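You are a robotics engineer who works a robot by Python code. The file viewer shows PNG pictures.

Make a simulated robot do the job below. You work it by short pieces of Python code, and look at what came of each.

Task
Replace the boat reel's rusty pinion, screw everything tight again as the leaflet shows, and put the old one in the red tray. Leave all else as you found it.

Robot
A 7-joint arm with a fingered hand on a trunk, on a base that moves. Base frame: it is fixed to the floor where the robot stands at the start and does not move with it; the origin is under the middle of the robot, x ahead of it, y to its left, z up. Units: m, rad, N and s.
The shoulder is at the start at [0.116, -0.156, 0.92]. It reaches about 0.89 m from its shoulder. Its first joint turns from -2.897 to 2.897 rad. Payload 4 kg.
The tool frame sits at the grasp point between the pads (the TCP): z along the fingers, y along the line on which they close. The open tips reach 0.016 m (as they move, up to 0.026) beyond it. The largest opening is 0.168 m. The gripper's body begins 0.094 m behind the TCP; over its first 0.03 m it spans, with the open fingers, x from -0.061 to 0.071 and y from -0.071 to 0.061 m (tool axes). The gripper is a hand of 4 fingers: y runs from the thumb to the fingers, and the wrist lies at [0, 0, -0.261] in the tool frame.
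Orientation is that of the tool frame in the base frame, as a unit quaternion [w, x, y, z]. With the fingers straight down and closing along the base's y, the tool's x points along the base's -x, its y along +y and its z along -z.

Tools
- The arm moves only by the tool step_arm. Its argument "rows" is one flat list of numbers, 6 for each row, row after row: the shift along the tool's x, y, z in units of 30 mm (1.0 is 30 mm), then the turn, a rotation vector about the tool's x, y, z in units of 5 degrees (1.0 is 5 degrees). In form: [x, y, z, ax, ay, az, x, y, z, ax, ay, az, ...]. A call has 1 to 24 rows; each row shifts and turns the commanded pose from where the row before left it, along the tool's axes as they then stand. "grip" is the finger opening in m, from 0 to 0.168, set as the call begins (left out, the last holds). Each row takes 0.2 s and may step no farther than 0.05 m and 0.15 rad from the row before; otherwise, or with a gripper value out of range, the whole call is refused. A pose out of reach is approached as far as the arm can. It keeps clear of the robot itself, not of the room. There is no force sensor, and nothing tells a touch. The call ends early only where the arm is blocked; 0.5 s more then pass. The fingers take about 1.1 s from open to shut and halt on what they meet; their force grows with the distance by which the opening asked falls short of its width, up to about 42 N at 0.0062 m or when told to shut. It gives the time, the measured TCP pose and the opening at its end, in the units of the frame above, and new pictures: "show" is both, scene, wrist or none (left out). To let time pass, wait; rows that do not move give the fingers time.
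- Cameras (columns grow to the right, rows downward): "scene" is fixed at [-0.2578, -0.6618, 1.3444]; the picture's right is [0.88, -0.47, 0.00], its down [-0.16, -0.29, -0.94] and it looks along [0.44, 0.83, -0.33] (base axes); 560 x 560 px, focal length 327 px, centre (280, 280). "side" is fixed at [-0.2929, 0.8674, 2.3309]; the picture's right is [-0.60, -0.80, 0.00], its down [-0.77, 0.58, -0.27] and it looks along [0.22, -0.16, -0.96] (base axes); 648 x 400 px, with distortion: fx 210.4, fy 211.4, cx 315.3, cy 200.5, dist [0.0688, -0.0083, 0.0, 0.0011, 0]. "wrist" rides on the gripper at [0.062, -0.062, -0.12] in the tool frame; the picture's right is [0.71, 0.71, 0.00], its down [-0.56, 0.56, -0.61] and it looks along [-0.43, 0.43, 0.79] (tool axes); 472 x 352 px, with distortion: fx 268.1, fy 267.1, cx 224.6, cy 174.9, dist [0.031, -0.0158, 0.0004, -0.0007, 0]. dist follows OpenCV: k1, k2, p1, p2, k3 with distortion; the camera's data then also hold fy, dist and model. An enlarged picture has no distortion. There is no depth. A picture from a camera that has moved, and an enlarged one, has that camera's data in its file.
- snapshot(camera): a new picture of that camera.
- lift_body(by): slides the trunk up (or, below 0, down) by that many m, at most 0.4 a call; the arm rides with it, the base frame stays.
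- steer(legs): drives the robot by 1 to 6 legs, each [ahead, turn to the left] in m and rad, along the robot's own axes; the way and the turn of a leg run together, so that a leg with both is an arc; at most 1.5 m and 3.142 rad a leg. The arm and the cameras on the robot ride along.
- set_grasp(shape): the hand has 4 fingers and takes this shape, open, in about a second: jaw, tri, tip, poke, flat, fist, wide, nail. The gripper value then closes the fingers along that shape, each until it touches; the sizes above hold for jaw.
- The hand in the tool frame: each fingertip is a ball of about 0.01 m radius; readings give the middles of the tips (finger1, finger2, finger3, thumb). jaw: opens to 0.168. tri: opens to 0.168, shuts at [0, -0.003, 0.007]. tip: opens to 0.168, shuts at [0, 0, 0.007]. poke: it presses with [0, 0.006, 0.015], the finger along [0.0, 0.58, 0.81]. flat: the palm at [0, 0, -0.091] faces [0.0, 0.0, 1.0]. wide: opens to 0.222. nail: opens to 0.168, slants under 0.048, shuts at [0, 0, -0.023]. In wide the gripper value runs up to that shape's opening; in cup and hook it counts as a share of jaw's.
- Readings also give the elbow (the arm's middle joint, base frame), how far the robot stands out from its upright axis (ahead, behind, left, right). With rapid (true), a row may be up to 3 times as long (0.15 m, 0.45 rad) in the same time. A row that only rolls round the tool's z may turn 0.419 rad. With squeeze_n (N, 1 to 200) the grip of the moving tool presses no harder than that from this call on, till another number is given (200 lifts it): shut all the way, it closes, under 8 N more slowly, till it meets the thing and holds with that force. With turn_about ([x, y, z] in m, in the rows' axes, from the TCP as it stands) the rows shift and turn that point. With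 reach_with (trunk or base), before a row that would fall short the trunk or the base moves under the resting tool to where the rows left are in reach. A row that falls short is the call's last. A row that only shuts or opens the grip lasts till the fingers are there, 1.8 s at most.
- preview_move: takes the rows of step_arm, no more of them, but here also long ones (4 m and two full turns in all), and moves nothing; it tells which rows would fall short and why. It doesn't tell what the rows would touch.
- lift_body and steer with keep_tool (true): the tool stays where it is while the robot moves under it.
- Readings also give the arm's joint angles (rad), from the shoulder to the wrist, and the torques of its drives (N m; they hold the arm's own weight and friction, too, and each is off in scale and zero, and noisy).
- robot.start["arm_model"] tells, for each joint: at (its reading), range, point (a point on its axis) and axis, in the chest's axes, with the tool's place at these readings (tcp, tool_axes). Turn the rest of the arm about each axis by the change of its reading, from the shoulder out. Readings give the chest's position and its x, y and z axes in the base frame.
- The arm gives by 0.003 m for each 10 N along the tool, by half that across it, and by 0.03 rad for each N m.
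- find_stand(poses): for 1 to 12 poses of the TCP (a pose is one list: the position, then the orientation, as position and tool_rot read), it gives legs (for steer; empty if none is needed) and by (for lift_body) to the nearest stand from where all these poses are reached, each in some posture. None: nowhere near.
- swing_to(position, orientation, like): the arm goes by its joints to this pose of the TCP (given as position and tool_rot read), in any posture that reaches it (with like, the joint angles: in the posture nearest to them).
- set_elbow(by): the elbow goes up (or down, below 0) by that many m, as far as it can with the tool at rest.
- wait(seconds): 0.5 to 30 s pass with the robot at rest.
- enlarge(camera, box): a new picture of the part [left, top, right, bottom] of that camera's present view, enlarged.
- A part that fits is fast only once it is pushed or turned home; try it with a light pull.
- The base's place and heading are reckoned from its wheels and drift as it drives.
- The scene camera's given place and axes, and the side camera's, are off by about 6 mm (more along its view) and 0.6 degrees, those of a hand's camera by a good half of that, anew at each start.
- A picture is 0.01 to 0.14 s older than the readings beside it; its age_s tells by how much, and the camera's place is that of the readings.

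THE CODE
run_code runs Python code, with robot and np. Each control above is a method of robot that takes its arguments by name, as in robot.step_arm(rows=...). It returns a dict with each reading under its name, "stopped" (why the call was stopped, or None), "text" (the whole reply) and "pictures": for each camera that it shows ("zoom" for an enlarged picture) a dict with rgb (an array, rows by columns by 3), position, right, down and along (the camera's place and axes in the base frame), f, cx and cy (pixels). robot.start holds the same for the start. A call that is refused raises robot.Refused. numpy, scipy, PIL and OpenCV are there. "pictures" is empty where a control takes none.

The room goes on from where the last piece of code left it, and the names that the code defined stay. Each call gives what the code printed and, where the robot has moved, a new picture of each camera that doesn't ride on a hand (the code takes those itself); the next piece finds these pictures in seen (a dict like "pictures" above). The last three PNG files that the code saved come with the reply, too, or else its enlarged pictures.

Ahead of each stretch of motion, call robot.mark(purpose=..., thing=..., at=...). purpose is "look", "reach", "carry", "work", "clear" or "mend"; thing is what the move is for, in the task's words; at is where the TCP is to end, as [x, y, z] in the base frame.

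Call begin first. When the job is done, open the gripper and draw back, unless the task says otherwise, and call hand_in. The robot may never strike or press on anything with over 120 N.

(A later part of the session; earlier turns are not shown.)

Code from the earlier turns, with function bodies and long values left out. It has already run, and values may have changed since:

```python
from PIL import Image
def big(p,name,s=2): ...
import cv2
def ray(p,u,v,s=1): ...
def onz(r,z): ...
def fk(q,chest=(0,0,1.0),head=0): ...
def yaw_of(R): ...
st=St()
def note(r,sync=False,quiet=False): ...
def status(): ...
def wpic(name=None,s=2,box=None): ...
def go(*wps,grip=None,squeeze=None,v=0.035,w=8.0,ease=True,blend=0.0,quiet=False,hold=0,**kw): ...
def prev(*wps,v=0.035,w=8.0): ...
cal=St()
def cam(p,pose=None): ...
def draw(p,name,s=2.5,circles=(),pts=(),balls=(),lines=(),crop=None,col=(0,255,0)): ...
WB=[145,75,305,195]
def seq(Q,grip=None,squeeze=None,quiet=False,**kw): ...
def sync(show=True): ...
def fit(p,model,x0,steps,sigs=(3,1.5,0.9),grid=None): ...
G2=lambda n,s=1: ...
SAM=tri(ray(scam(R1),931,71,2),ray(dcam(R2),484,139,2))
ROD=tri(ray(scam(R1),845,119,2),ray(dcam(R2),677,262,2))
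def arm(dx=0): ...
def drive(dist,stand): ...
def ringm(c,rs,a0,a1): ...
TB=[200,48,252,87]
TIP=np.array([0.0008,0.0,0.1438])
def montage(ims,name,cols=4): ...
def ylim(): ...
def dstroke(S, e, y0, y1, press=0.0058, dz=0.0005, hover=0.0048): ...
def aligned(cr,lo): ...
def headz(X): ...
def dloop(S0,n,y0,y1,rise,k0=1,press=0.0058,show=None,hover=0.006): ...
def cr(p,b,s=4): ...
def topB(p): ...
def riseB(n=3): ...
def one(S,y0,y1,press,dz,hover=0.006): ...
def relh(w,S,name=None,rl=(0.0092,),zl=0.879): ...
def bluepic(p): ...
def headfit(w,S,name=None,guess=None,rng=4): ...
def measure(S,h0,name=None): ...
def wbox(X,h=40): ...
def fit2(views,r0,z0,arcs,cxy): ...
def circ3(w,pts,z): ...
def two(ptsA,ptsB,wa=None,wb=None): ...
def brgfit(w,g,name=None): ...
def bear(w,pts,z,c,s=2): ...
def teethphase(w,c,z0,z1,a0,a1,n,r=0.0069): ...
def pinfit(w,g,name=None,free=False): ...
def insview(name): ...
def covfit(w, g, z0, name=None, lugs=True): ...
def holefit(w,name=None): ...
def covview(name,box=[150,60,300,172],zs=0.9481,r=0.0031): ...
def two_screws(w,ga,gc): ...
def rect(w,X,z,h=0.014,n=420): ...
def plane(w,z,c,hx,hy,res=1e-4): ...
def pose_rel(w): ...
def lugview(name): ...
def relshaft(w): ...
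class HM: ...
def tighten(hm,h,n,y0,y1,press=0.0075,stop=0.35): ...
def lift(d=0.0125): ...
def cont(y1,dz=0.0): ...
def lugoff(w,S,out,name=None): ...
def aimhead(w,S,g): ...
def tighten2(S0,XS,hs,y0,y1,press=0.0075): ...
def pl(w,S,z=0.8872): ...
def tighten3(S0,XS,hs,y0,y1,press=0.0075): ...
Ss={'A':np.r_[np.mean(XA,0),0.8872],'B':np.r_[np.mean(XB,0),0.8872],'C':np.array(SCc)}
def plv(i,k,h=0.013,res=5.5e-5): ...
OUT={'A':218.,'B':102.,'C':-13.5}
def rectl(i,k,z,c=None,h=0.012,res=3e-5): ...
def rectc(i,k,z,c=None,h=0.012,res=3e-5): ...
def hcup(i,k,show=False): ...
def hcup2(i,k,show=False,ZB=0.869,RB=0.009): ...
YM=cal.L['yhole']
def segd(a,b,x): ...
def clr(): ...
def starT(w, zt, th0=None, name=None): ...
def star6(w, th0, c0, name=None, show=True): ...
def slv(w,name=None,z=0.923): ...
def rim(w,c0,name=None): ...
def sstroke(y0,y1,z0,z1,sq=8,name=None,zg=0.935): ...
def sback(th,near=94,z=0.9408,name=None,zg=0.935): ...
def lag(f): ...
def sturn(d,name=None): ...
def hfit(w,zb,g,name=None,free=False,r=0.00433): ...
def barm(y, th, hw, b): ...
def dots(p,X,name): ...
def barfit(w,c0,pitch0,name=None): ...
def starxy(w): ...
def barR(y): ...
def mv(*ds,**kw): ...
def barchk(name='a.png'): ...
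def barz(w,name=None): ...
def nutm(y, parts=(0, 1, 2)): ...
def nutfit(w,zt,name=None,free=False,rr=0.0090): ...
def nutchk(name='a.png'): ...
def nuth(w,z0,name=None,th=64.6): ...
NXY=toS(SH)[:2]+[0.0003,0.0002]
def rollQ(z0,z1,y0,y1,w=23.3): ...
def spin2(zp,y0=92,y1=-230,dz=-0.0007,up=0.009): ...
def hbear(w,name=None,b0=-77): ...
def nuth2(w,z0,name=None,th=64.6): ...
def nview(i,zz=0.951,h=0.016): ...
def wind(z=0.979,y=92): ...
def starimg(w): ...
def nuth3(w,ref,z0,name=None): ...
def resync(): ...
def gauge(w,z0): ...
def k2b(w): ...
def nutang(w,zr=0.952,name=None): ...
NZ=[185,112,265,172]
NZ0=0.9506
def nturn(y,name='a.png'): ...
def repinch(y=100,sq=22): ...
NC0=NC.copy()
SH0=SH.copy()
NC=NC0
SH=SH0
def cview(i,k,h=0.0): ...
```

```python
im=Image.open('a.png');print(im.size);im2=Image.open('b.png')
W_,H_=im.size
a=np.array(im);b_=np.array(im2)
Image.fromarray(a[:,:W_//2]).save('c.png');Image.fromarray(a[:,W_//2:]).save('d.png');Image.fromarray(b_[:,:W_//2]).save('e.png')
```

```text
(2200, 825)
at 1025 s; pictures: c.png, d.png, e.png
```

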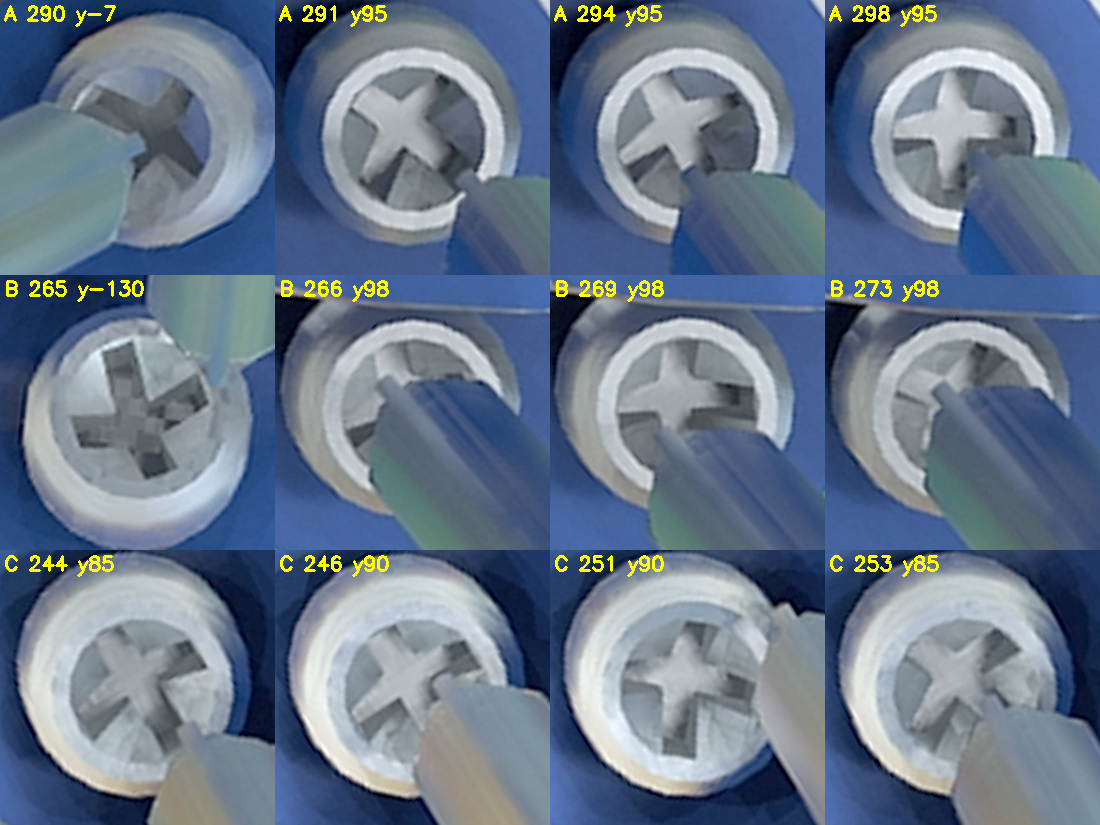

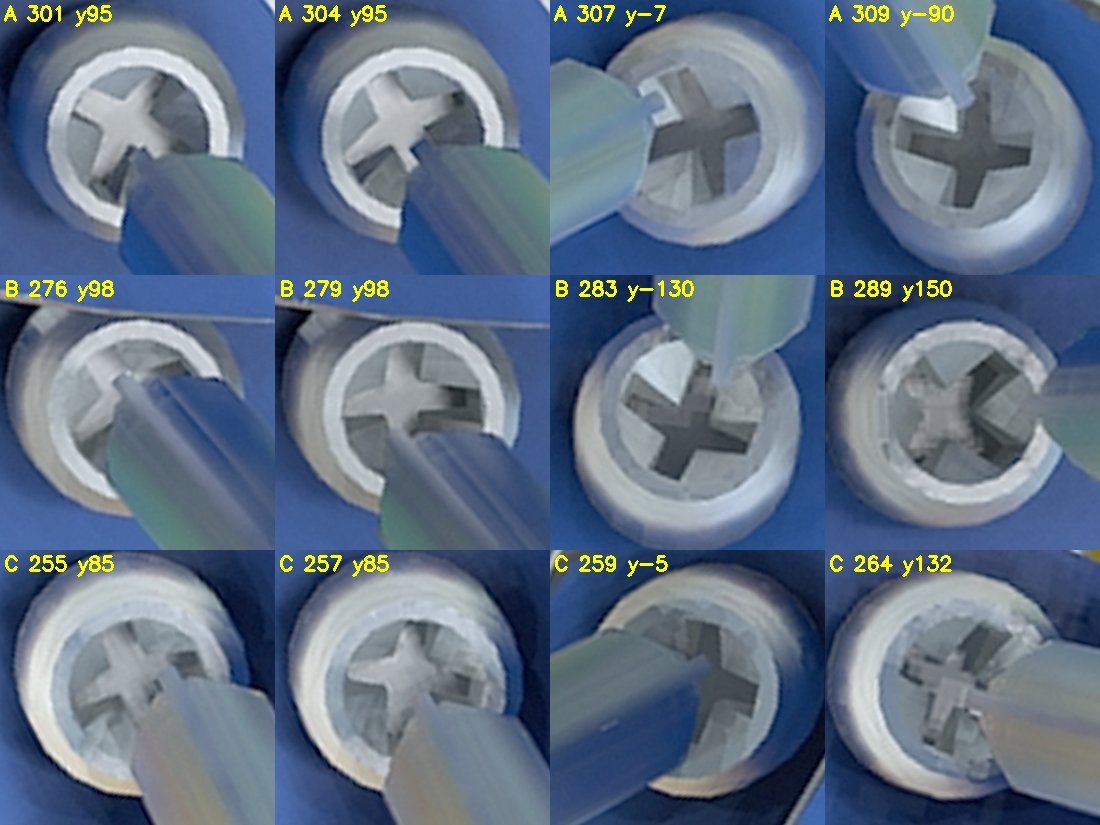

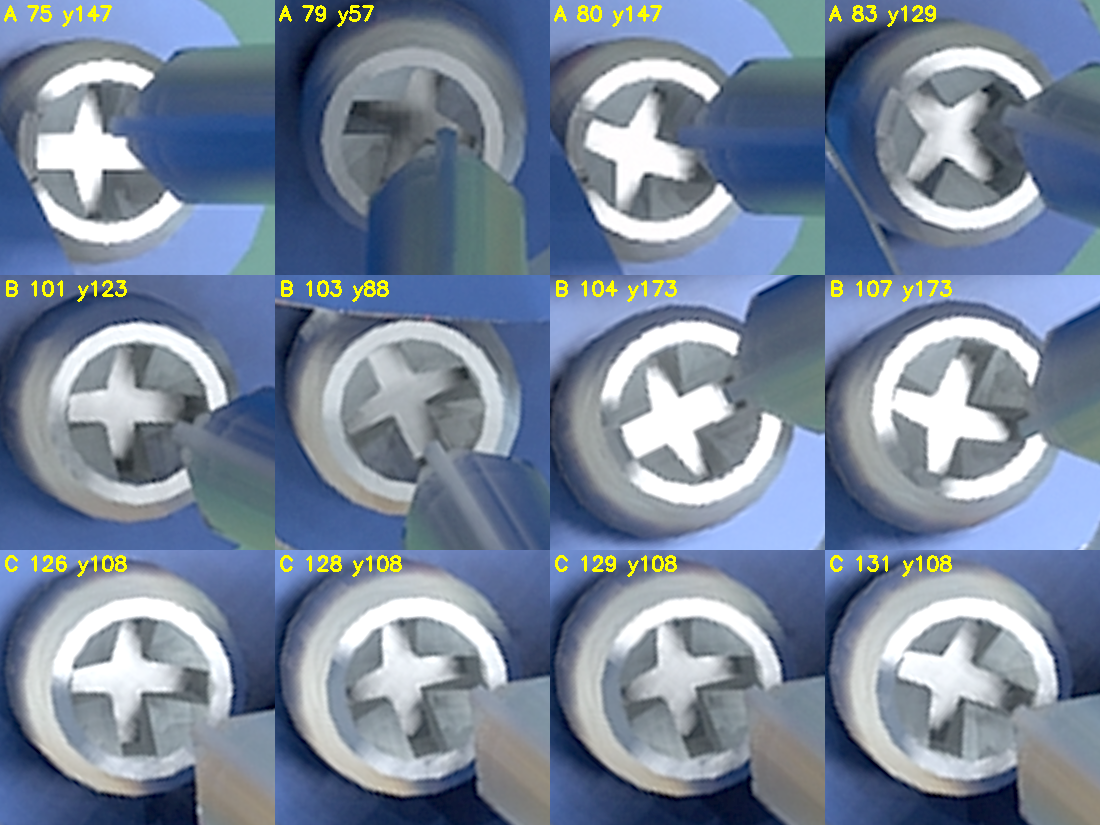

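```python
def htop(i,k,h0):
    w=st.W[i];p=cam(w);S_=Ss[k]+[0,0,h0*1e-3];c=aimhead(w,S_,S_[:2])[0];d0=p['position'][:2]-c;b=np.degrees(np.arctan2(d0[1],d0[0]));u=d0/np.linalg.norm(d0);v=np.array([-u[1],u[0]])
    kk=np.linalg.norm(d0)/(p['position'][2]-S_[2])
    t,s1=fit(p,lambda y:ringm([y[0],y[1],S_[2]],(0.00288,0.00362),b-125,b+125),c,[1.5e-4,1.5e-4],grid=G2(6),sigs=(1.2,0.8))
    o=OUT[k];rel=(b-o+180)%360-180;a0,a1=max(rel-85,-115)+o,min(rel+85,115)+o
    g,s2=fit(p,lambda y:ringm([y[0],y[1],0.8677],(0.009,),a0,a1),t,[1.5e-4,1.5e-4],grid=G2(4),sigs=(1.2,1,0.8))
    return round(h0-(t-g)@u/kk*1e3,2),round((t-g)@v*1e3,2),round(s1,2),round(s2,2)
for k,L in (('C',[(125,0),(126,0),(128,.1),(129,.1),(131,.6),(133,1.2),(135,1.9),(136,1.9),(138,2.5),(141,3),(244,3),(245,3),(246,3),(249,2.5),(251,2.5),(253,1.9),(255,1.2),(257,.5),(259,0),(264,0)]),
 ('B',[(99,0),(101,0),(104,.5),(107,1),(110,1.6),(113,2),(116,2.3),(119,2.6),(122,3),(265,3),(268,2.5),(271,1.9),(272,1.9),(275,1.2),(278,.5),(281,0),(283,0),(286,0),(287,0),(289,0)]),('A',[(290,3),(291,3),(294,2.3),(297,1.6),(298,1.6),(301,1),(304,.3),(307,0),(309,0)])):
    for i,h0 in L: print(k,i,round(yaw_of(st.W[i]['cR'])),*htop(i,k,h0))
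```

```text
C 125 108 0.1 0.02 1.61 1.31
C 126 108 0.29 0.02 1.46 1.31
C 128 108 0.9 0.02 1.45 1.33
C 129 108 0.9 0.02 1.42 1.3
C 131 108 1.59 -0.0 1.45 1.33
C 133 108 2.13 -0.01 1.43 1.33
C 135 108 2.87 -0.0 1.46 1.31
C 136 108 2.87 -0.0 1.43 1.29
C 138 78 3.6 -0.37 1.45 1.17
C 141 78 2.72 -0.38 1.42 1.15
C 244 85 3.39 0.0 1.03 1.09
C 245 85 3.38 0.0 1.05 1.11
C 246 90 3.31 0.03 1.03 1.14
C 249 90 2.78 0.02 0.98 1.14
C 251 90 2.78 0.02 0.99 1.15
C 253 85 2.05 -0.0 1.02 1.14
C 255 85 1.39 0.01 0.99 1.13
C 257 85 0.73 0.04 1.04 1.12
C 259 -5 0.17 0.01 0.96 0.95
C 264 132 0.17 -0.0 0.97 1.11
B 99 123 0.16 0.07 1.88 0.66
B 101 123 0.13 0.02 1.56 0.64
B 104 173 0.78 0.03 1.67 0.7
B 107 173 1.01 0.0 1.59 0.7
B 110 173 1.11 0.04 1.57 0.71
B 113 123 1.08 0.07 1.77 0.65
B 116 123 1.81 0.1 1.57 0.65
B 119 123 2.67 0.03 1.6 0.66
B 122 -130 3.19 0.04 1.07 1.18
B 265 -130 3.9 0.07 0.94 1.23
B 268 146 2.54 -0.01 0.97 0.7
B 271 146 2.1 0.02 0.96 0.7
B 272 -130 2.24 0.04 0.93 1.19
B 275 146 1.61 0.02 0.93 0.65
B 278 146 0.75 0.02 1.02 0.68
B 281 146 0.27 -0.0 1.31 0.68
B 283 -130 0.33 0.01 0.96 1.21
B 286 150 0.29 0.02 1.34 0.7
B 287 -128 0.26 -0.03 1.0 1.21
B 289 150 0.17 -0.02 1.26 0.69
A 290 -7 3.49 0.04 0.84 1.03
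A 291 95 3.41 -0.03 1.59 0.52
A 294 95 2.55 -0.01 1.63 0.51
A 297 -7 1.97 0.02 0.84 1.04
A 298 95 2.16 0.02 1.63 0.51
A 301 95 1.45 -0.04 1.59 0.53
A 304 95 0.69 -0.03 1.57 0.5
A 307 -7 -0.36 0.9 0.73 1.06
A 309 -90 0.39 -0.02 0.89 0.9
at 1025 s; pictures: none, as the robot has not moved
```

```python
NZ0=0.9502
repinch(101,38);print(st.r['fingertips'])
for y,n in ((91,'a.png'),(81,'b.png'),(71,'c.png')):
    nturn(y,n)
    if st.r['joint torques'][6]>0.45: break
```

```text
408 centre [0.6982 0.0782] vertex angle 17.7 [10.86  3.3  13.33] s 1.09
pinch 0.0191 0.17
[[0.1023, 0.0006, 0.002], [0.0001, 0.0154, 0.0046], [-0.1041, -0.0003, 0.0022], [-0.0004, -0.0156, 0.0054]]
yaw 91 tau7 0.14 grip 0.0193 err [ 1.3  0.4 -1.8] tips [0.0001, 0.0154, 0.0046] [-0.0004, -0.0156, 0.0054]
409 centre [0.699 0.078] vertex angle 5.8 [10.76  3.26 13.12] s 0.99
yaw 81 tau7 0.15 grip 0.0193 err [ 1.2  0.4 -1.4] tips [0.0001, 0.0154, 0.0046] [-0.0004, -0.0156, 0.0054]
410 centre [0.6991 0.0787] vertex angle 26.1 [10.81  3.27 13.22] s 1.00
yaw 71 tau7 0.26 grip 0.0193 err [ 1.1  0.5 -1.3] tips [0.0001, 0.0154, 0.0046] [-0.0004, -0.0156, 0.0054]
411 centre [0.6984 0.078 ] vertex angle 17.8 [10.82  3.23 13.23] s 1.01
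at 1031 s; pictures: scene, side, a.png, b.png, c.png
```

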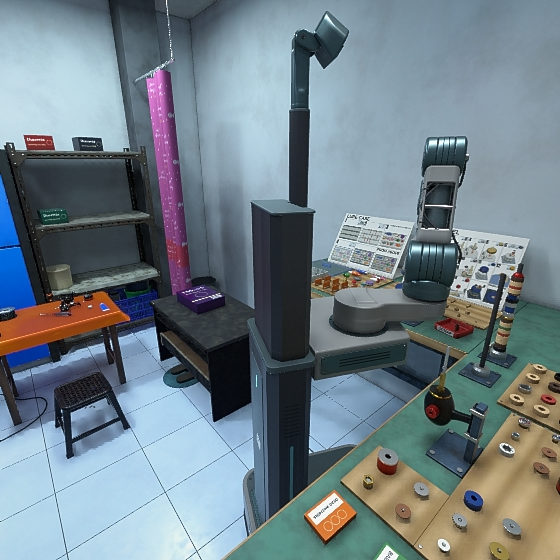

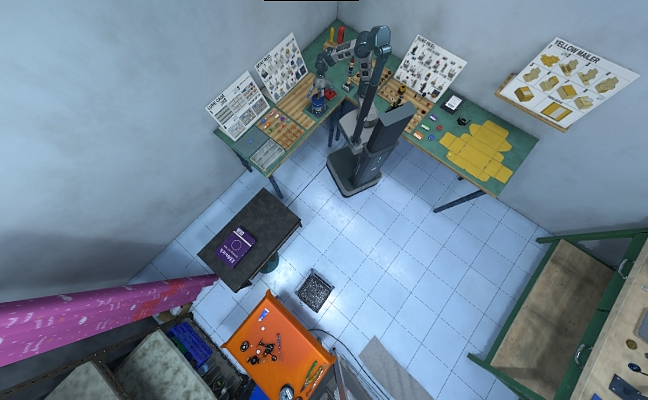

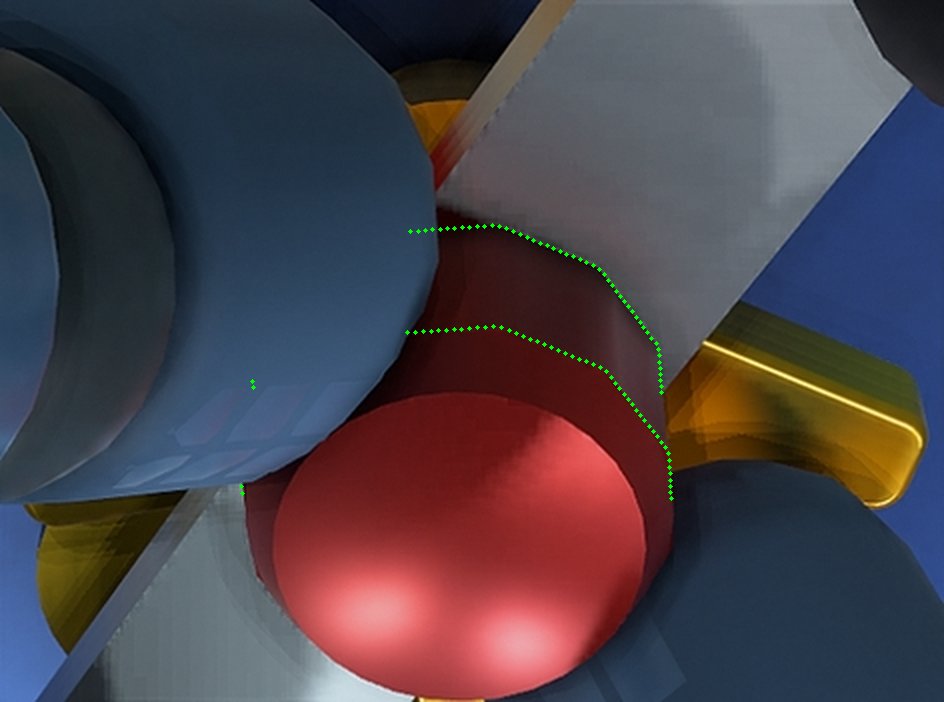

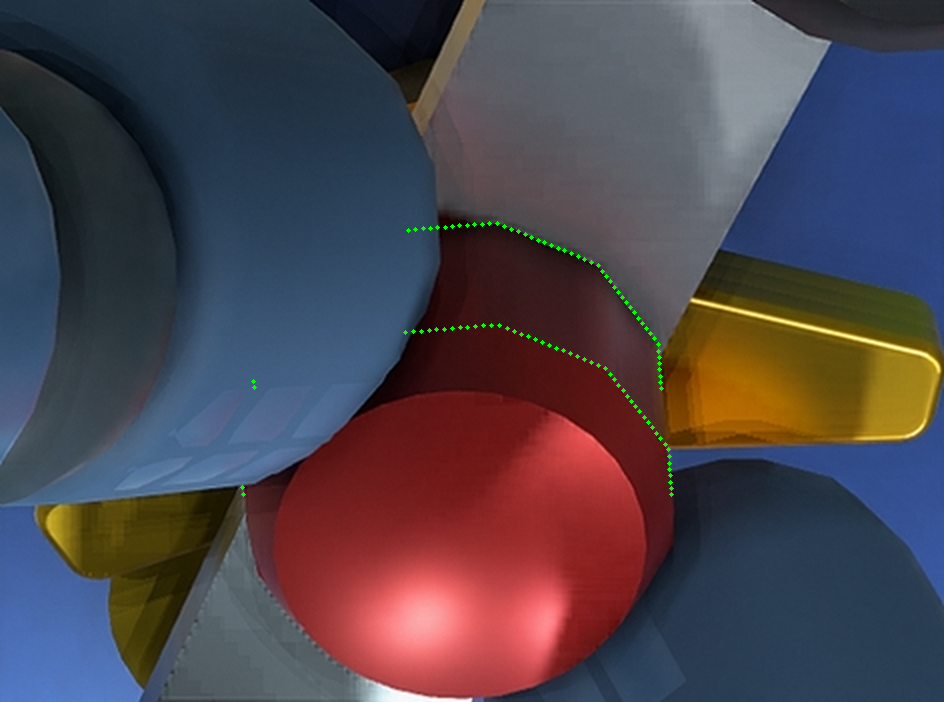

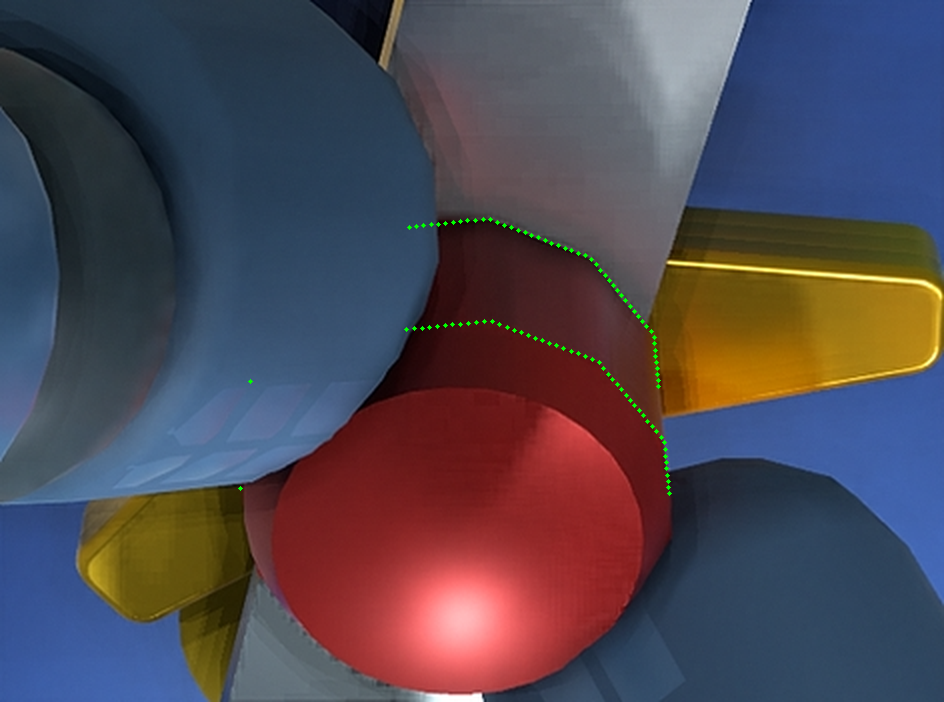

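```python
nturn(64,'a.png');print(k2b(wpic(box=(145,55,305,175))));status()
```

```text
yaw 64 tau7 0.23 grip 0.0193 err [ 0.5 -0.9 -0.9] tips [0.0001, 0.0154, 0.0046] [-0.0004, -0.0156, 0.0054]
412 centre [0.6983 0.0782] vertex angle 15.5 [10.77  3.28 13.22] s 1.04
(np.float64(-78.81176999800793), np.float64(0.9427544986126526))
t1031.9 p [0.6974 0.0773 0.9493] err mm [ 0.5 -0.9 -0.9] yaw 64.0 rerr deg [-0.35 -0.08  0.01] grip 0.0193 
   q [0.276, -1.203, 0.173, 2.051, 0.009, 0.922, -1.965] tau [-1.09, -0.5, -13.11, -8.97, -0.45, -0.01, 0.23] chest [0.2443, -0.0535, 1.103]
at 1032 s; pictures: scene, side, a.png
```

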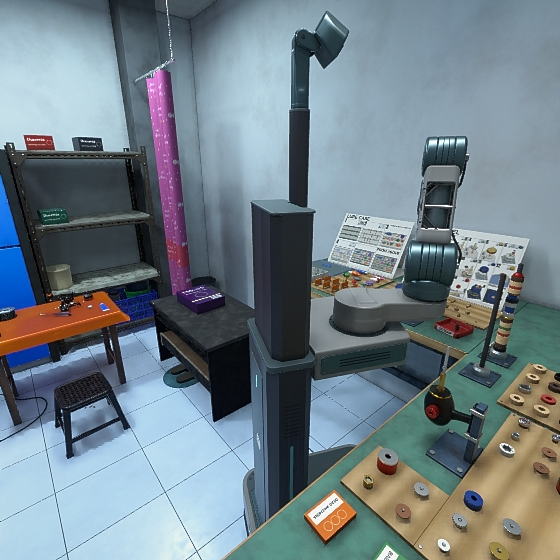

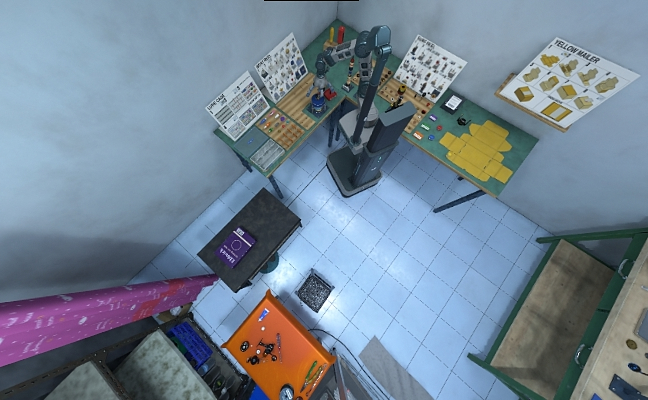

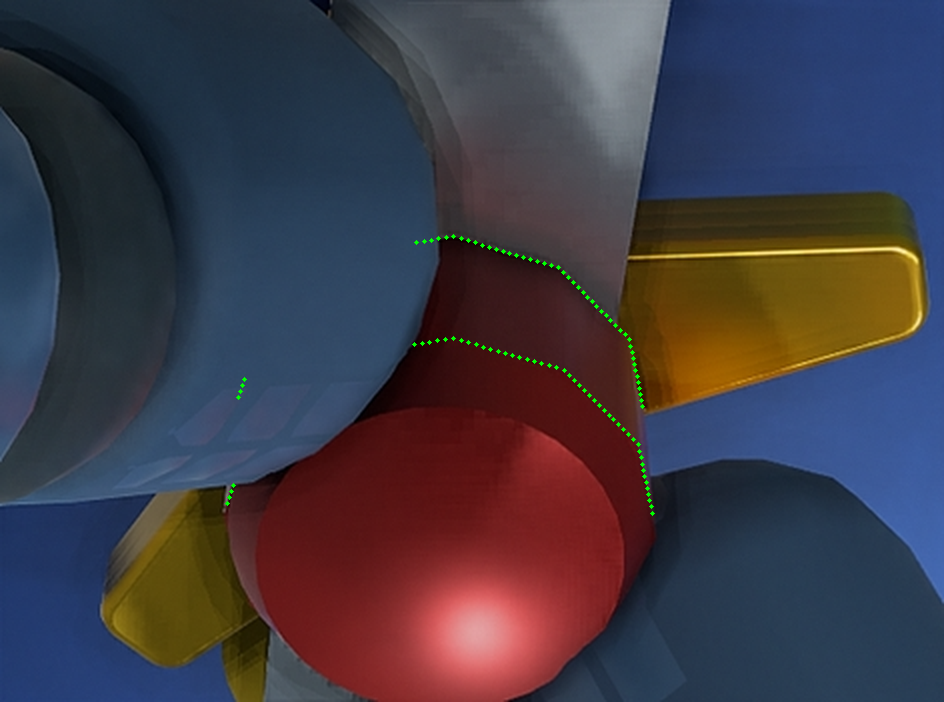

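```python
robot.mark(purpose='clear',thing='red nut',at=[float(NXY[0]),float(NXY[1]),1.0])
resync();c=np.r_[st.p,st.yaw]
seq([c+[0,0,0,3],c+[0,0,0.0005,7],c+[0,0,0.003,10]],0.03,200,quiet=True)
w=wpic(box=NZ);nutang(w);w=wpic(box=WB);nuth(w,0.952,'a.png')
c=np.r_[st.p,st.yaw];go((c[0],c[1],0.99,c[3]-6),(c[0]+0.012,c[1]-0.008,1.005,c[3]-18),v=0.025,blend=0.005,quiet=True)
robot.mark(purpose='mend',thing='screwdriver',at=[1.0965,-0.342,0.953])
r=note(robot.set_grasp(shape='jaw'),quiet=True);sync()
go((0.86,-0.12,1.03,-55),(0.916,-0.25,1.033,-111),grip=0.045,blend=0.02,w=8.4);arm(0.16);print(st.r['robot x, y, heading'])
for i in (236,238,239,240): p=st.W[i];print(i,p['cp'],p['box'])
montage([st.W[i]['rgb'][:351] for i in (236,238,239,240)],'b.png',2)
```

```text
414 centre [0.6988 0.0776] vertex angle 15.1 [10.71  3.18 13.07] s 1.00
415 star [0.6989 0.0774] n 43 s 1.42 ring z 952.16 mm lat 0.04 s 1.20
aim - record mm [0.1 0.4 0.2]
t1040.6 p [ 0.9129 -0.2544  1.0359] err mm [-3.1 -4.4  2.9] yaw -111.1 rerr deg [-0.06  0.09 -0.1 ] grip 0.0448 
   q [0.218, -0.162, 0.644, 1.035, 0.019, 1.461, 0.096] tau [0.99, -0.26, -16.04, -6.63, 0.1, -0.06, 0.01] chest [0.2437, -0.0534, 1.103]
J2 [ 0.6111 -0.1641  1.1031] elbow [ 0.7913 -0.2111  1.2912] wrist [ 1.0702 -0.2853  1.296 ] J2-rod 0.097 J2-sample 0.109
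[0.2439, -0.0551, -0.201]
236 [ 1.0744 -0.2794  1.0315] None
238 [ 1.0987 -0.3393  0.953 ] None
239 [ 1.0982 -0.3405  0.953 ] None
240 [ 1.0982 -0.3405  1.025 ] [200, 48, 252, 87]
at 1041 s; pictures: scene, side, a.png, b.png
```

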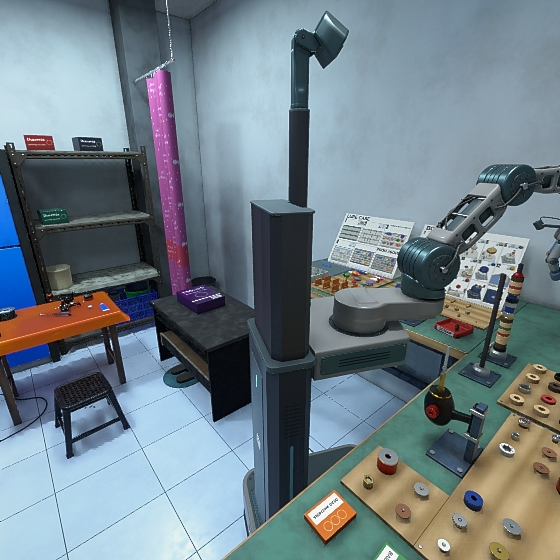

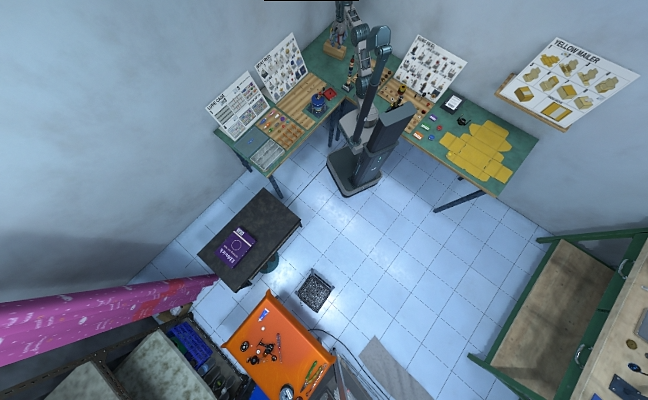

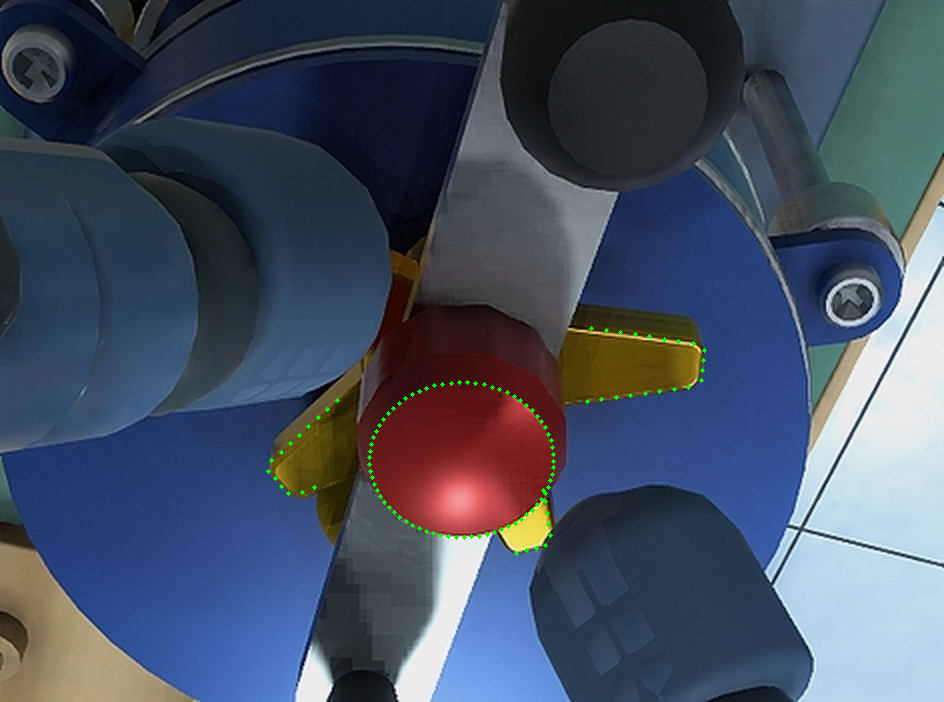

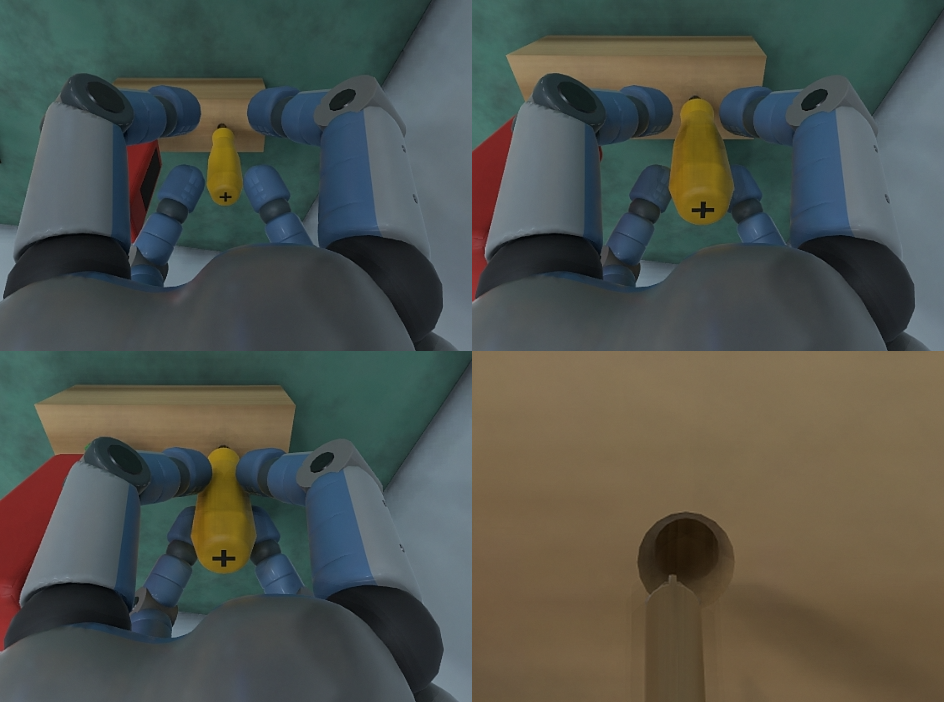

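```python
drive(0.161,10);cal.off[10]=np.zeros(3);st.yaw=float(round(yaw_of(st.R)));print(st.yaw,st.p);arm()
w=wpic(box=(165,105,285,220));p=cam(w);draw(p,'a.png',2,pts=[YM,cal.L['ytop']]);print(w['rgb'].shape)
```

```text
yaw change 0.48 heading -0.201 [0.4072, -0.0835, -0.192] [0.4049, -0.0849, 1.1043] [0.9812, -0.193, -0.0005]
aim - record mm [-0.2  0.  -0.5]
t1042.2 p [ 1.0759 -0.2823  1.0364] err mm [ 0.2 -0.   0.5] yaw -110.6 rerr deg [-0.09 -0.06  0.38] grip 0.0448 
   q [0.218, -0.164, 0.642, 1.038, 0.023, 1.459, 0.091] tau [0.68, -0.08, -16.45, -7.13, -0.02, 0.08, 0.05] chest [0.4049, -0.0849, 1.1043]
-111.0 [ 1.0757 -0.2823  1.0359]
J2 [ 0.6158 -0.163   1.1044] elbow [ 0.796  -0.2086  1.2929] wrist [ 1.0753 -0.2812  1.2974] J2-rod 0.100 J2-sample 0.106
(351, 472, 3)
at 1042 s; pictures: scene, side, a.png
```

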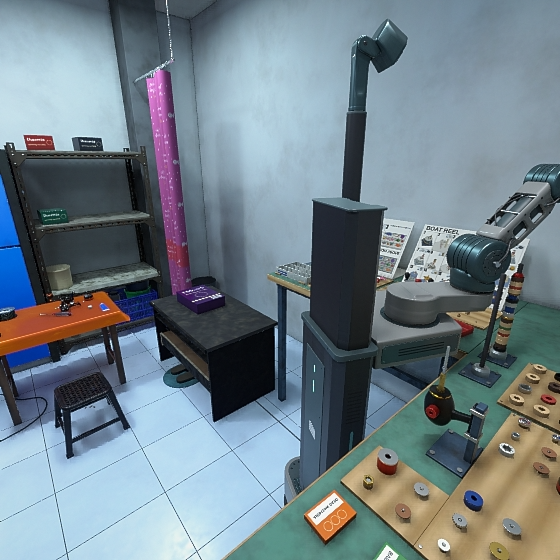

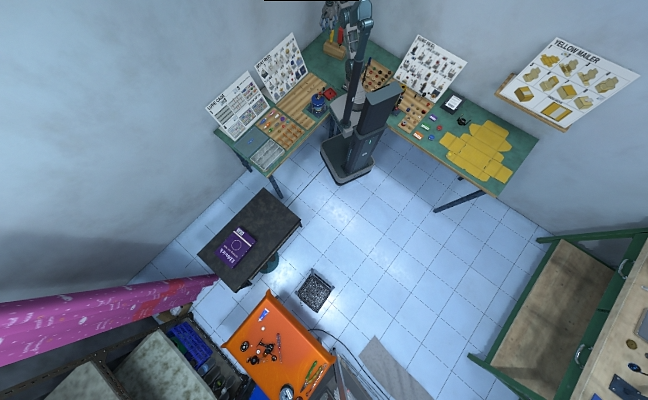

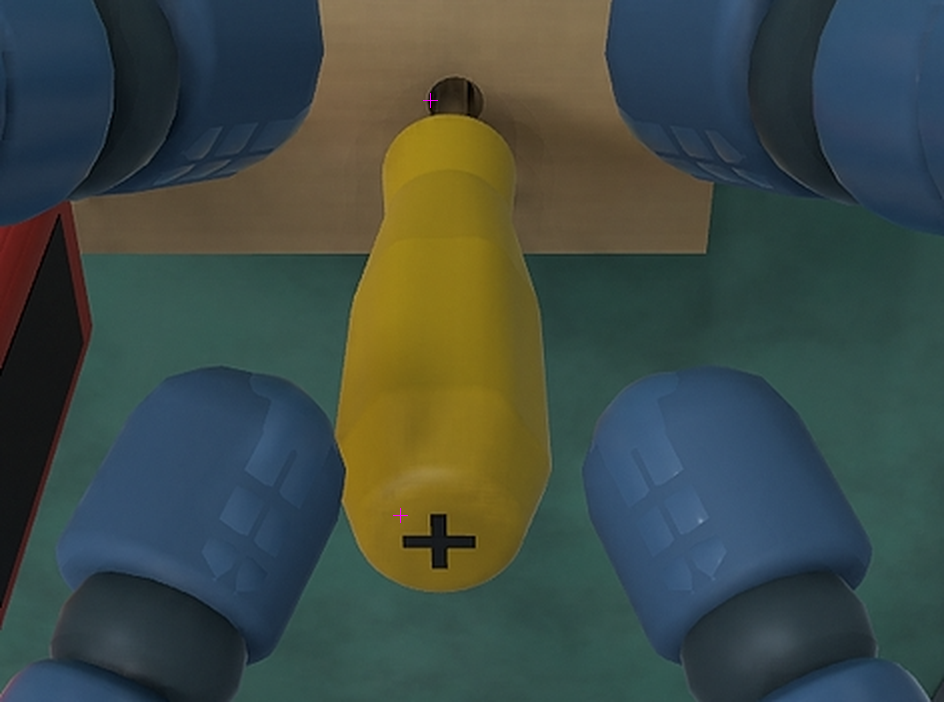

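```python
import inspect
status()
w=wpic('a.png',2,box=(165,105,285,220));p=cam(w)
print(onz(ray(p,455,102,2),0.8713),onz(ray(p,439,541,2),0.9976),YM,TIP)
w2=wpic('b.png',2)
```

```text
t1042.2 p [ 1.0759 -0.2823  1.0364] err mm [ 0.2 -0.   0.5] yaw -110.6 rerr deg [-0.09 -0.06  0.38] grip 0.0448 
   q [0.218, -0.164, 0.642, 1.038, 0.023, 1.459, 0.091] tau [0.68, -0.08, -16.45, -7.13, -0.02, 0.08, 0.05] chest [0.4049, -0.0849, 1.1043]
[ 1.0998 -0.3408  0.8713] [ 1.0991 -0.3431  0.9976] [ 1.0951 -0.3425  0.8713] [ 0.     -0.0008  0.143 ]
at 1042 s; pictures: a.png, b.png
```

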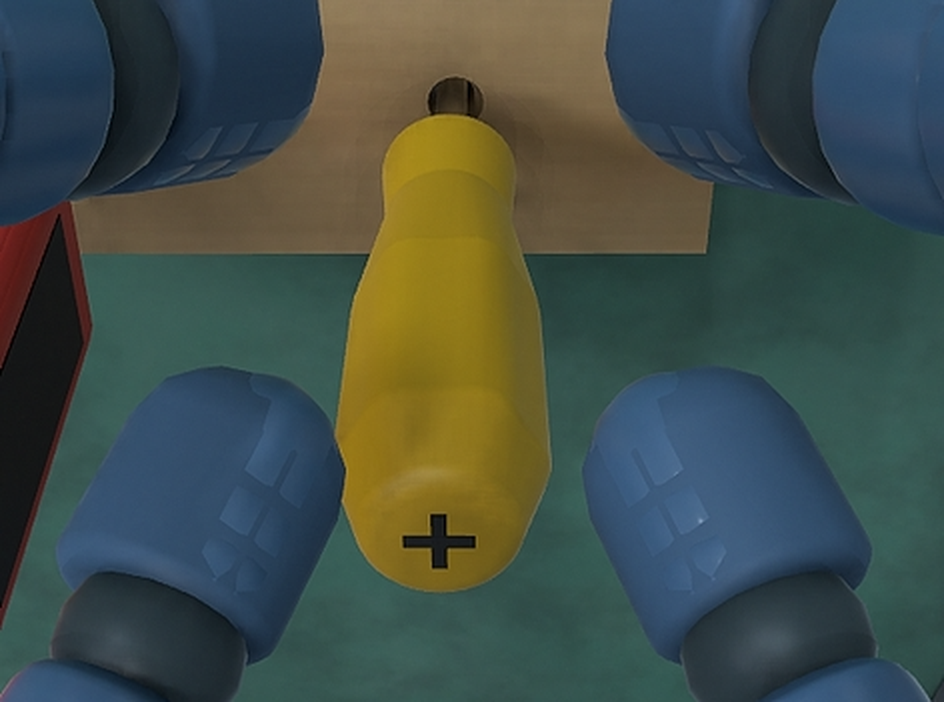

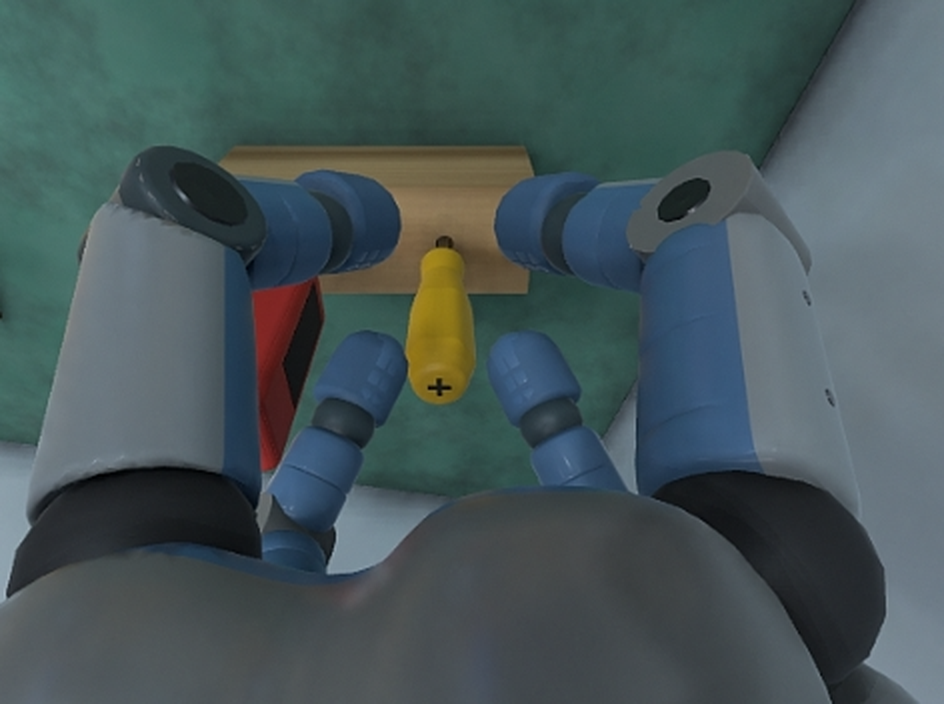

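```python
HY=np.array([1.0996,-0.3412])
print(prev((1.096,-0.334,1.028,-111),(1.0993,-0.342,1.015,-111),(HY[0],HY[1],0.953,-111)))
clr();arm()
# earlier grasps of the driver
for r,p_,R_ in st.log:
    if r['position'][0]>1.05 and r['position'][2]<0.96: print(r['clock'],r['position'],r['grip_width'],r['chest position'],r['joint angles'])
```

```text
every row is in reach
fingertips at the last pose, as now bent (base frame): [[1.111, -0.312, 0.946], [1.13, -0.353, 0.946], [1.089, -0.371, 0.946], [1.07, -0.33, 0.947]]
None
sample gap [-0.045  0.052  0.056] J2-rod 0.098
J2 [ 0.6158 -0.163   1.1044] elbow [ 0.796  -0.2086  1.2929] wrist [ 1.0753 -0.2812  1.2974] J2-rod 0.100 J2-sample 0.106
220.8 [1.0987, -0.343, 0.9535] 0.0449 [0.3993, -0.0831, 1.1037] [-0.176, 0.44, 1.042, 0.628, 0.014, 1.471, -0.117]
222.6 [1.0989, -0.3427, 0.9532] 0.0253 [0.3995, -0.083, 1.1036] [-0.178, 0.442, 1.042, 0.628, 0.01, 1.47, -0.113]
448.9 [1.0963, -0.3423, 0.9532] 0.0258 [0.3963, -0.0846, 1.1054] [-0.101, 0.431, 1.166, 0.403, -0.66, 1.576, 0.496]
450.1 [1.0964, -0.3425, 0.9535] 0.0441 [0.3963, -0.0847, 1.1054] [-0.103, 0.433, 1.166, 0.4, -0.661, 1.576, 0.497]
609.7 [1.0992, -0.3371, 0.9528] 0.0443 [0.4056, -0.0863, 1.1041] [0.136, 0.031, 0.895, 0.89, 0.012, 1.358, -0.017]
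610.8 [1.0985, -0.3388, 0.9535] 0.0237 [0.4055, -0.0863, 1.1041] [0.136, 0.031, 0.894, 0.892, 0.014, 1.358, -0.019]
808.0 [1.0985, -0.3422, 0.954] 0.0281 [0.3921, -0.0833, 1.1042] [0.161, 0.003, 0.99, 0.716, 0.012, 1.435, -0.012]
809.4 [1.0986, -0.3423, 0.9539] 0.0469 [0.3921, -0.0833, 1.1042] [0.161, 0.002, 0.993, 0.71, 0.014, 1.438, -0.016]
at 1042 s; pictures: scene, side
```

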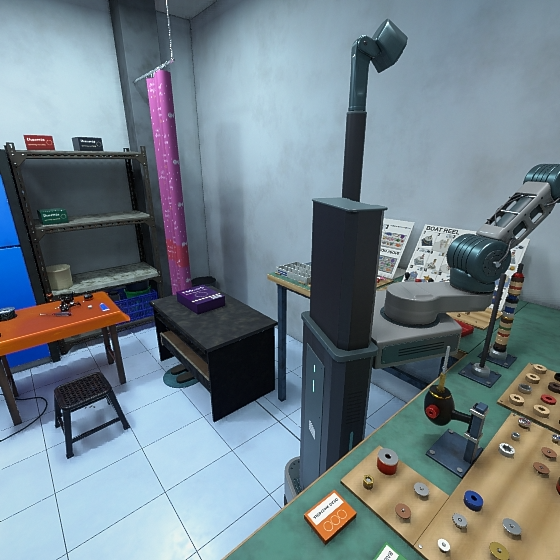

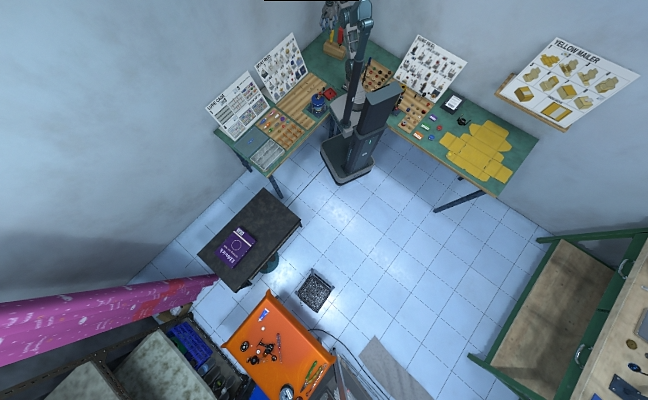

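```python
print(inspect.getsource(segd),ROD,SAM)
robot.mark(purpose='reach',thing='screwdriver',at=[1.0996,-0.3412,0.953])
go((1.096,-0.334,1.028,-111),(1.0993,-0.342,1.012,-111),blend=0.3)
clr()
w=wpic('a.png',2,box=TB);p=cam(w)
draw(p,'a.png',2,pts=[np.r_[1.0993,-0.342,0.9976],np.r_[HY,0.8713]])
```

```text
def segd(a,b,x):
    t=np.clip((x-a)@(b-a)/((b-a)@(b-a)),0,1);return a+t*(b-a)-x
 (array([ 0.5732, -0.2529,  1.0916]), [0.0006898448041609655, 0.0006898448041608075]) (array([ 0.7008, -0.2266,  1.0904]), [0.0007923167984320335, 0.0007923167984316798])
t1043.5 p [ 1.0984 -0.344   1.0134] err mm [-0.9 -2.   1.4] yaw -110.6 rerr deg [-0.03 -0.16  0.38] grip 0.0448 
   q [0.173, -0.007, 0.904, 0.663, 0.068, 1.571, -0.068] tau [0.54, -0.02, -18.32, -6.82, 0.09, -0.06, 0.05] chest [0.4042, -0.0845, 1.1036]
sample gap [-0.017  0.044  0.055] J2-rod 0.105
at 1043 s; pictures: scene, side, a.png
```

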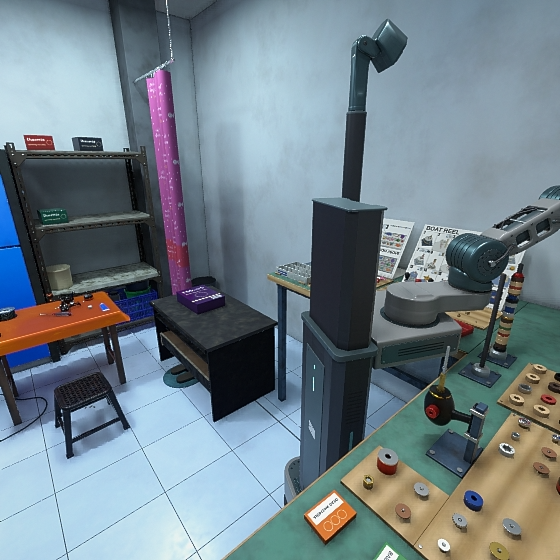

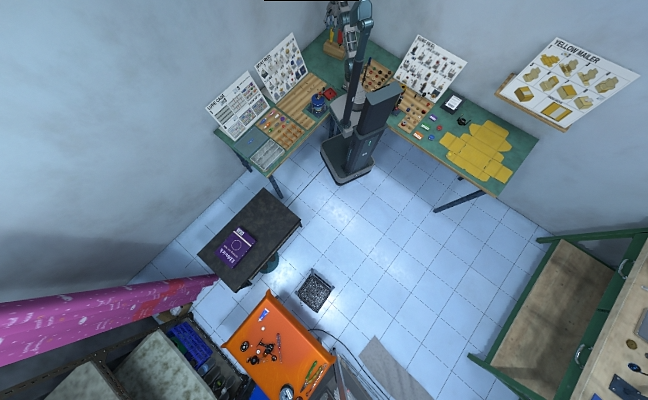

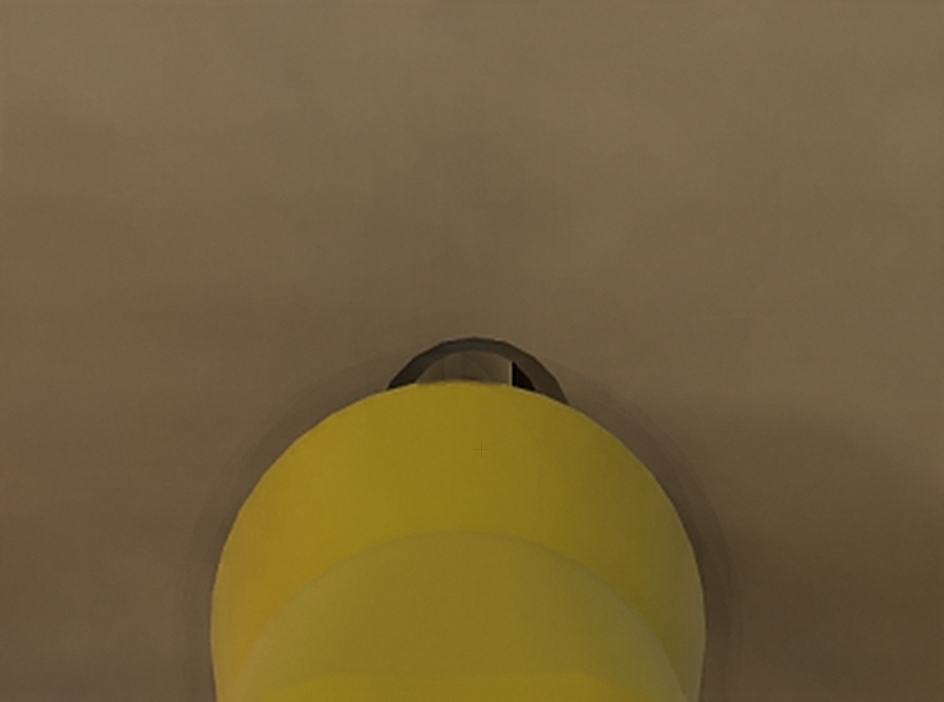

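```python
for r,p_,R_ in st.log:
    if r['position'][0]>1.05 and r['position'][2]<1.02:
        h_=np.arctan2(r['chest axes'][0][1],r['chest axes'][0][0]);P_=fk(np.array(r['joint angles']),np.array(r['chest position']),h_)[2]
        g=segd(P_[2],P_[3],SAM[0]);print(r['clock'],r['position'],np.round(g,3),round(np.linalg.norm(g),3),'elbow',P_[3])
w=wpic('a.png',2);p=cam(w)
draw(p,'a.png',2,pts=[np.r_[1.0993,-0.342,0.9976],np.r_[HY,0.8713]])
robot.enlarge(camera='scene',box=[430,180,560,380])
z=robot.enlarge(camera='scene',box=[450,200,560,330])['pictures']['zoom'];big(z,'b.png',1.5)
```

```text
217.9 [1.0987, -0.346, 1.0108] [0.007 0.065 0.051] 0.083 elbow [ 0.8441 -0.2256  1.2023]
219.5 [1.0949, -0.3426, 0.975] [0.017 0.082 0.056] 0.101 elbow [ 0.8404 -0.2095  1.2038]
220.8 [1.0987, -0.343, 0.9535] [0.015 0.08  0.056] 0.098 elbow [ 0.8419 -0.2112  1.205 ]
222.6 [1.0989, -0.3427, 0.9532] [0.015 0.08  0.056] 0.099 elbow [ 0.8421 -0.2108  1.2049]
224.3 [1.1001, -0.3448, 0.9953] [0.015 0.073 0.051] 0.091 elbow [ 0.8461 -0.2177  1.1963]
225.6 [1.098, -0.3446, 1.0144] [0.009 0.067 0.051] 0.084 elbow [ 0.8454 -0.2241  1.2005]
446.4 [1.0961, -0.3419, 1.0033] [-0.016  0.041  0.057] 0.072 elbow [ 0.828  -0.2438  1.228 ]
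447.7 [1.0962, -0.3404, 0.9619] [0.013 0.054 0.049] 0.075 elbow [ 0.8387 -0.2436  1.1856]
448.9 [1.0963, -0.3423, 0.9532] [0.017 0.054 0.046] 0.074 elbow [ 0.8397 -0.244   1.1757]
450.1 [1.0964, -0.3425, 0.9535] [0.018 0.055 0.046] 0.074 elbow [ 0.8397 -0.2439  1.1757]
609.7 [1.0992, -0.3371, 0.9528] [-0.016  0.049  0.055] 0.075 elbow [ 0.8328 -0.2351  1.2401]
610.8 [1.0985, -0.3388, 0.9535] [-0.016  0.049  0.055] 0.075 elbow [ 0.8326 -0.235   1.2404]
805.5 [1.0995, -0.3447, 1.0067] [-0.003  0.037  0.048] 0.06 elbow [ 0.8396 -0.2442  1.1905]
806.7 [1.099, -0.3431, 0.977] [-0.012  0.041  0.055] 0.07 elbow [ 0.83   -0.24    1.2164]
808.0 [1.0985, -0.3422, 0.954] [-0.013  0.041  0.056] 0.071 elbow [ 0.8294 -0.2389  1.2181]
809.4 [1.0986, -0.3423, 0.9539] [-0.012  0.041  0.055] 0.07 elbow [ 0.8299 -0.2388  1.2174]
1043.5 [1.0984, -0.344, 1.0134] [-0.017  0.046  0.055] 0.073 elbow [ 0.8316 -0.2363  1.2376]
at 1043 s; pictures: a.png, b.png
```

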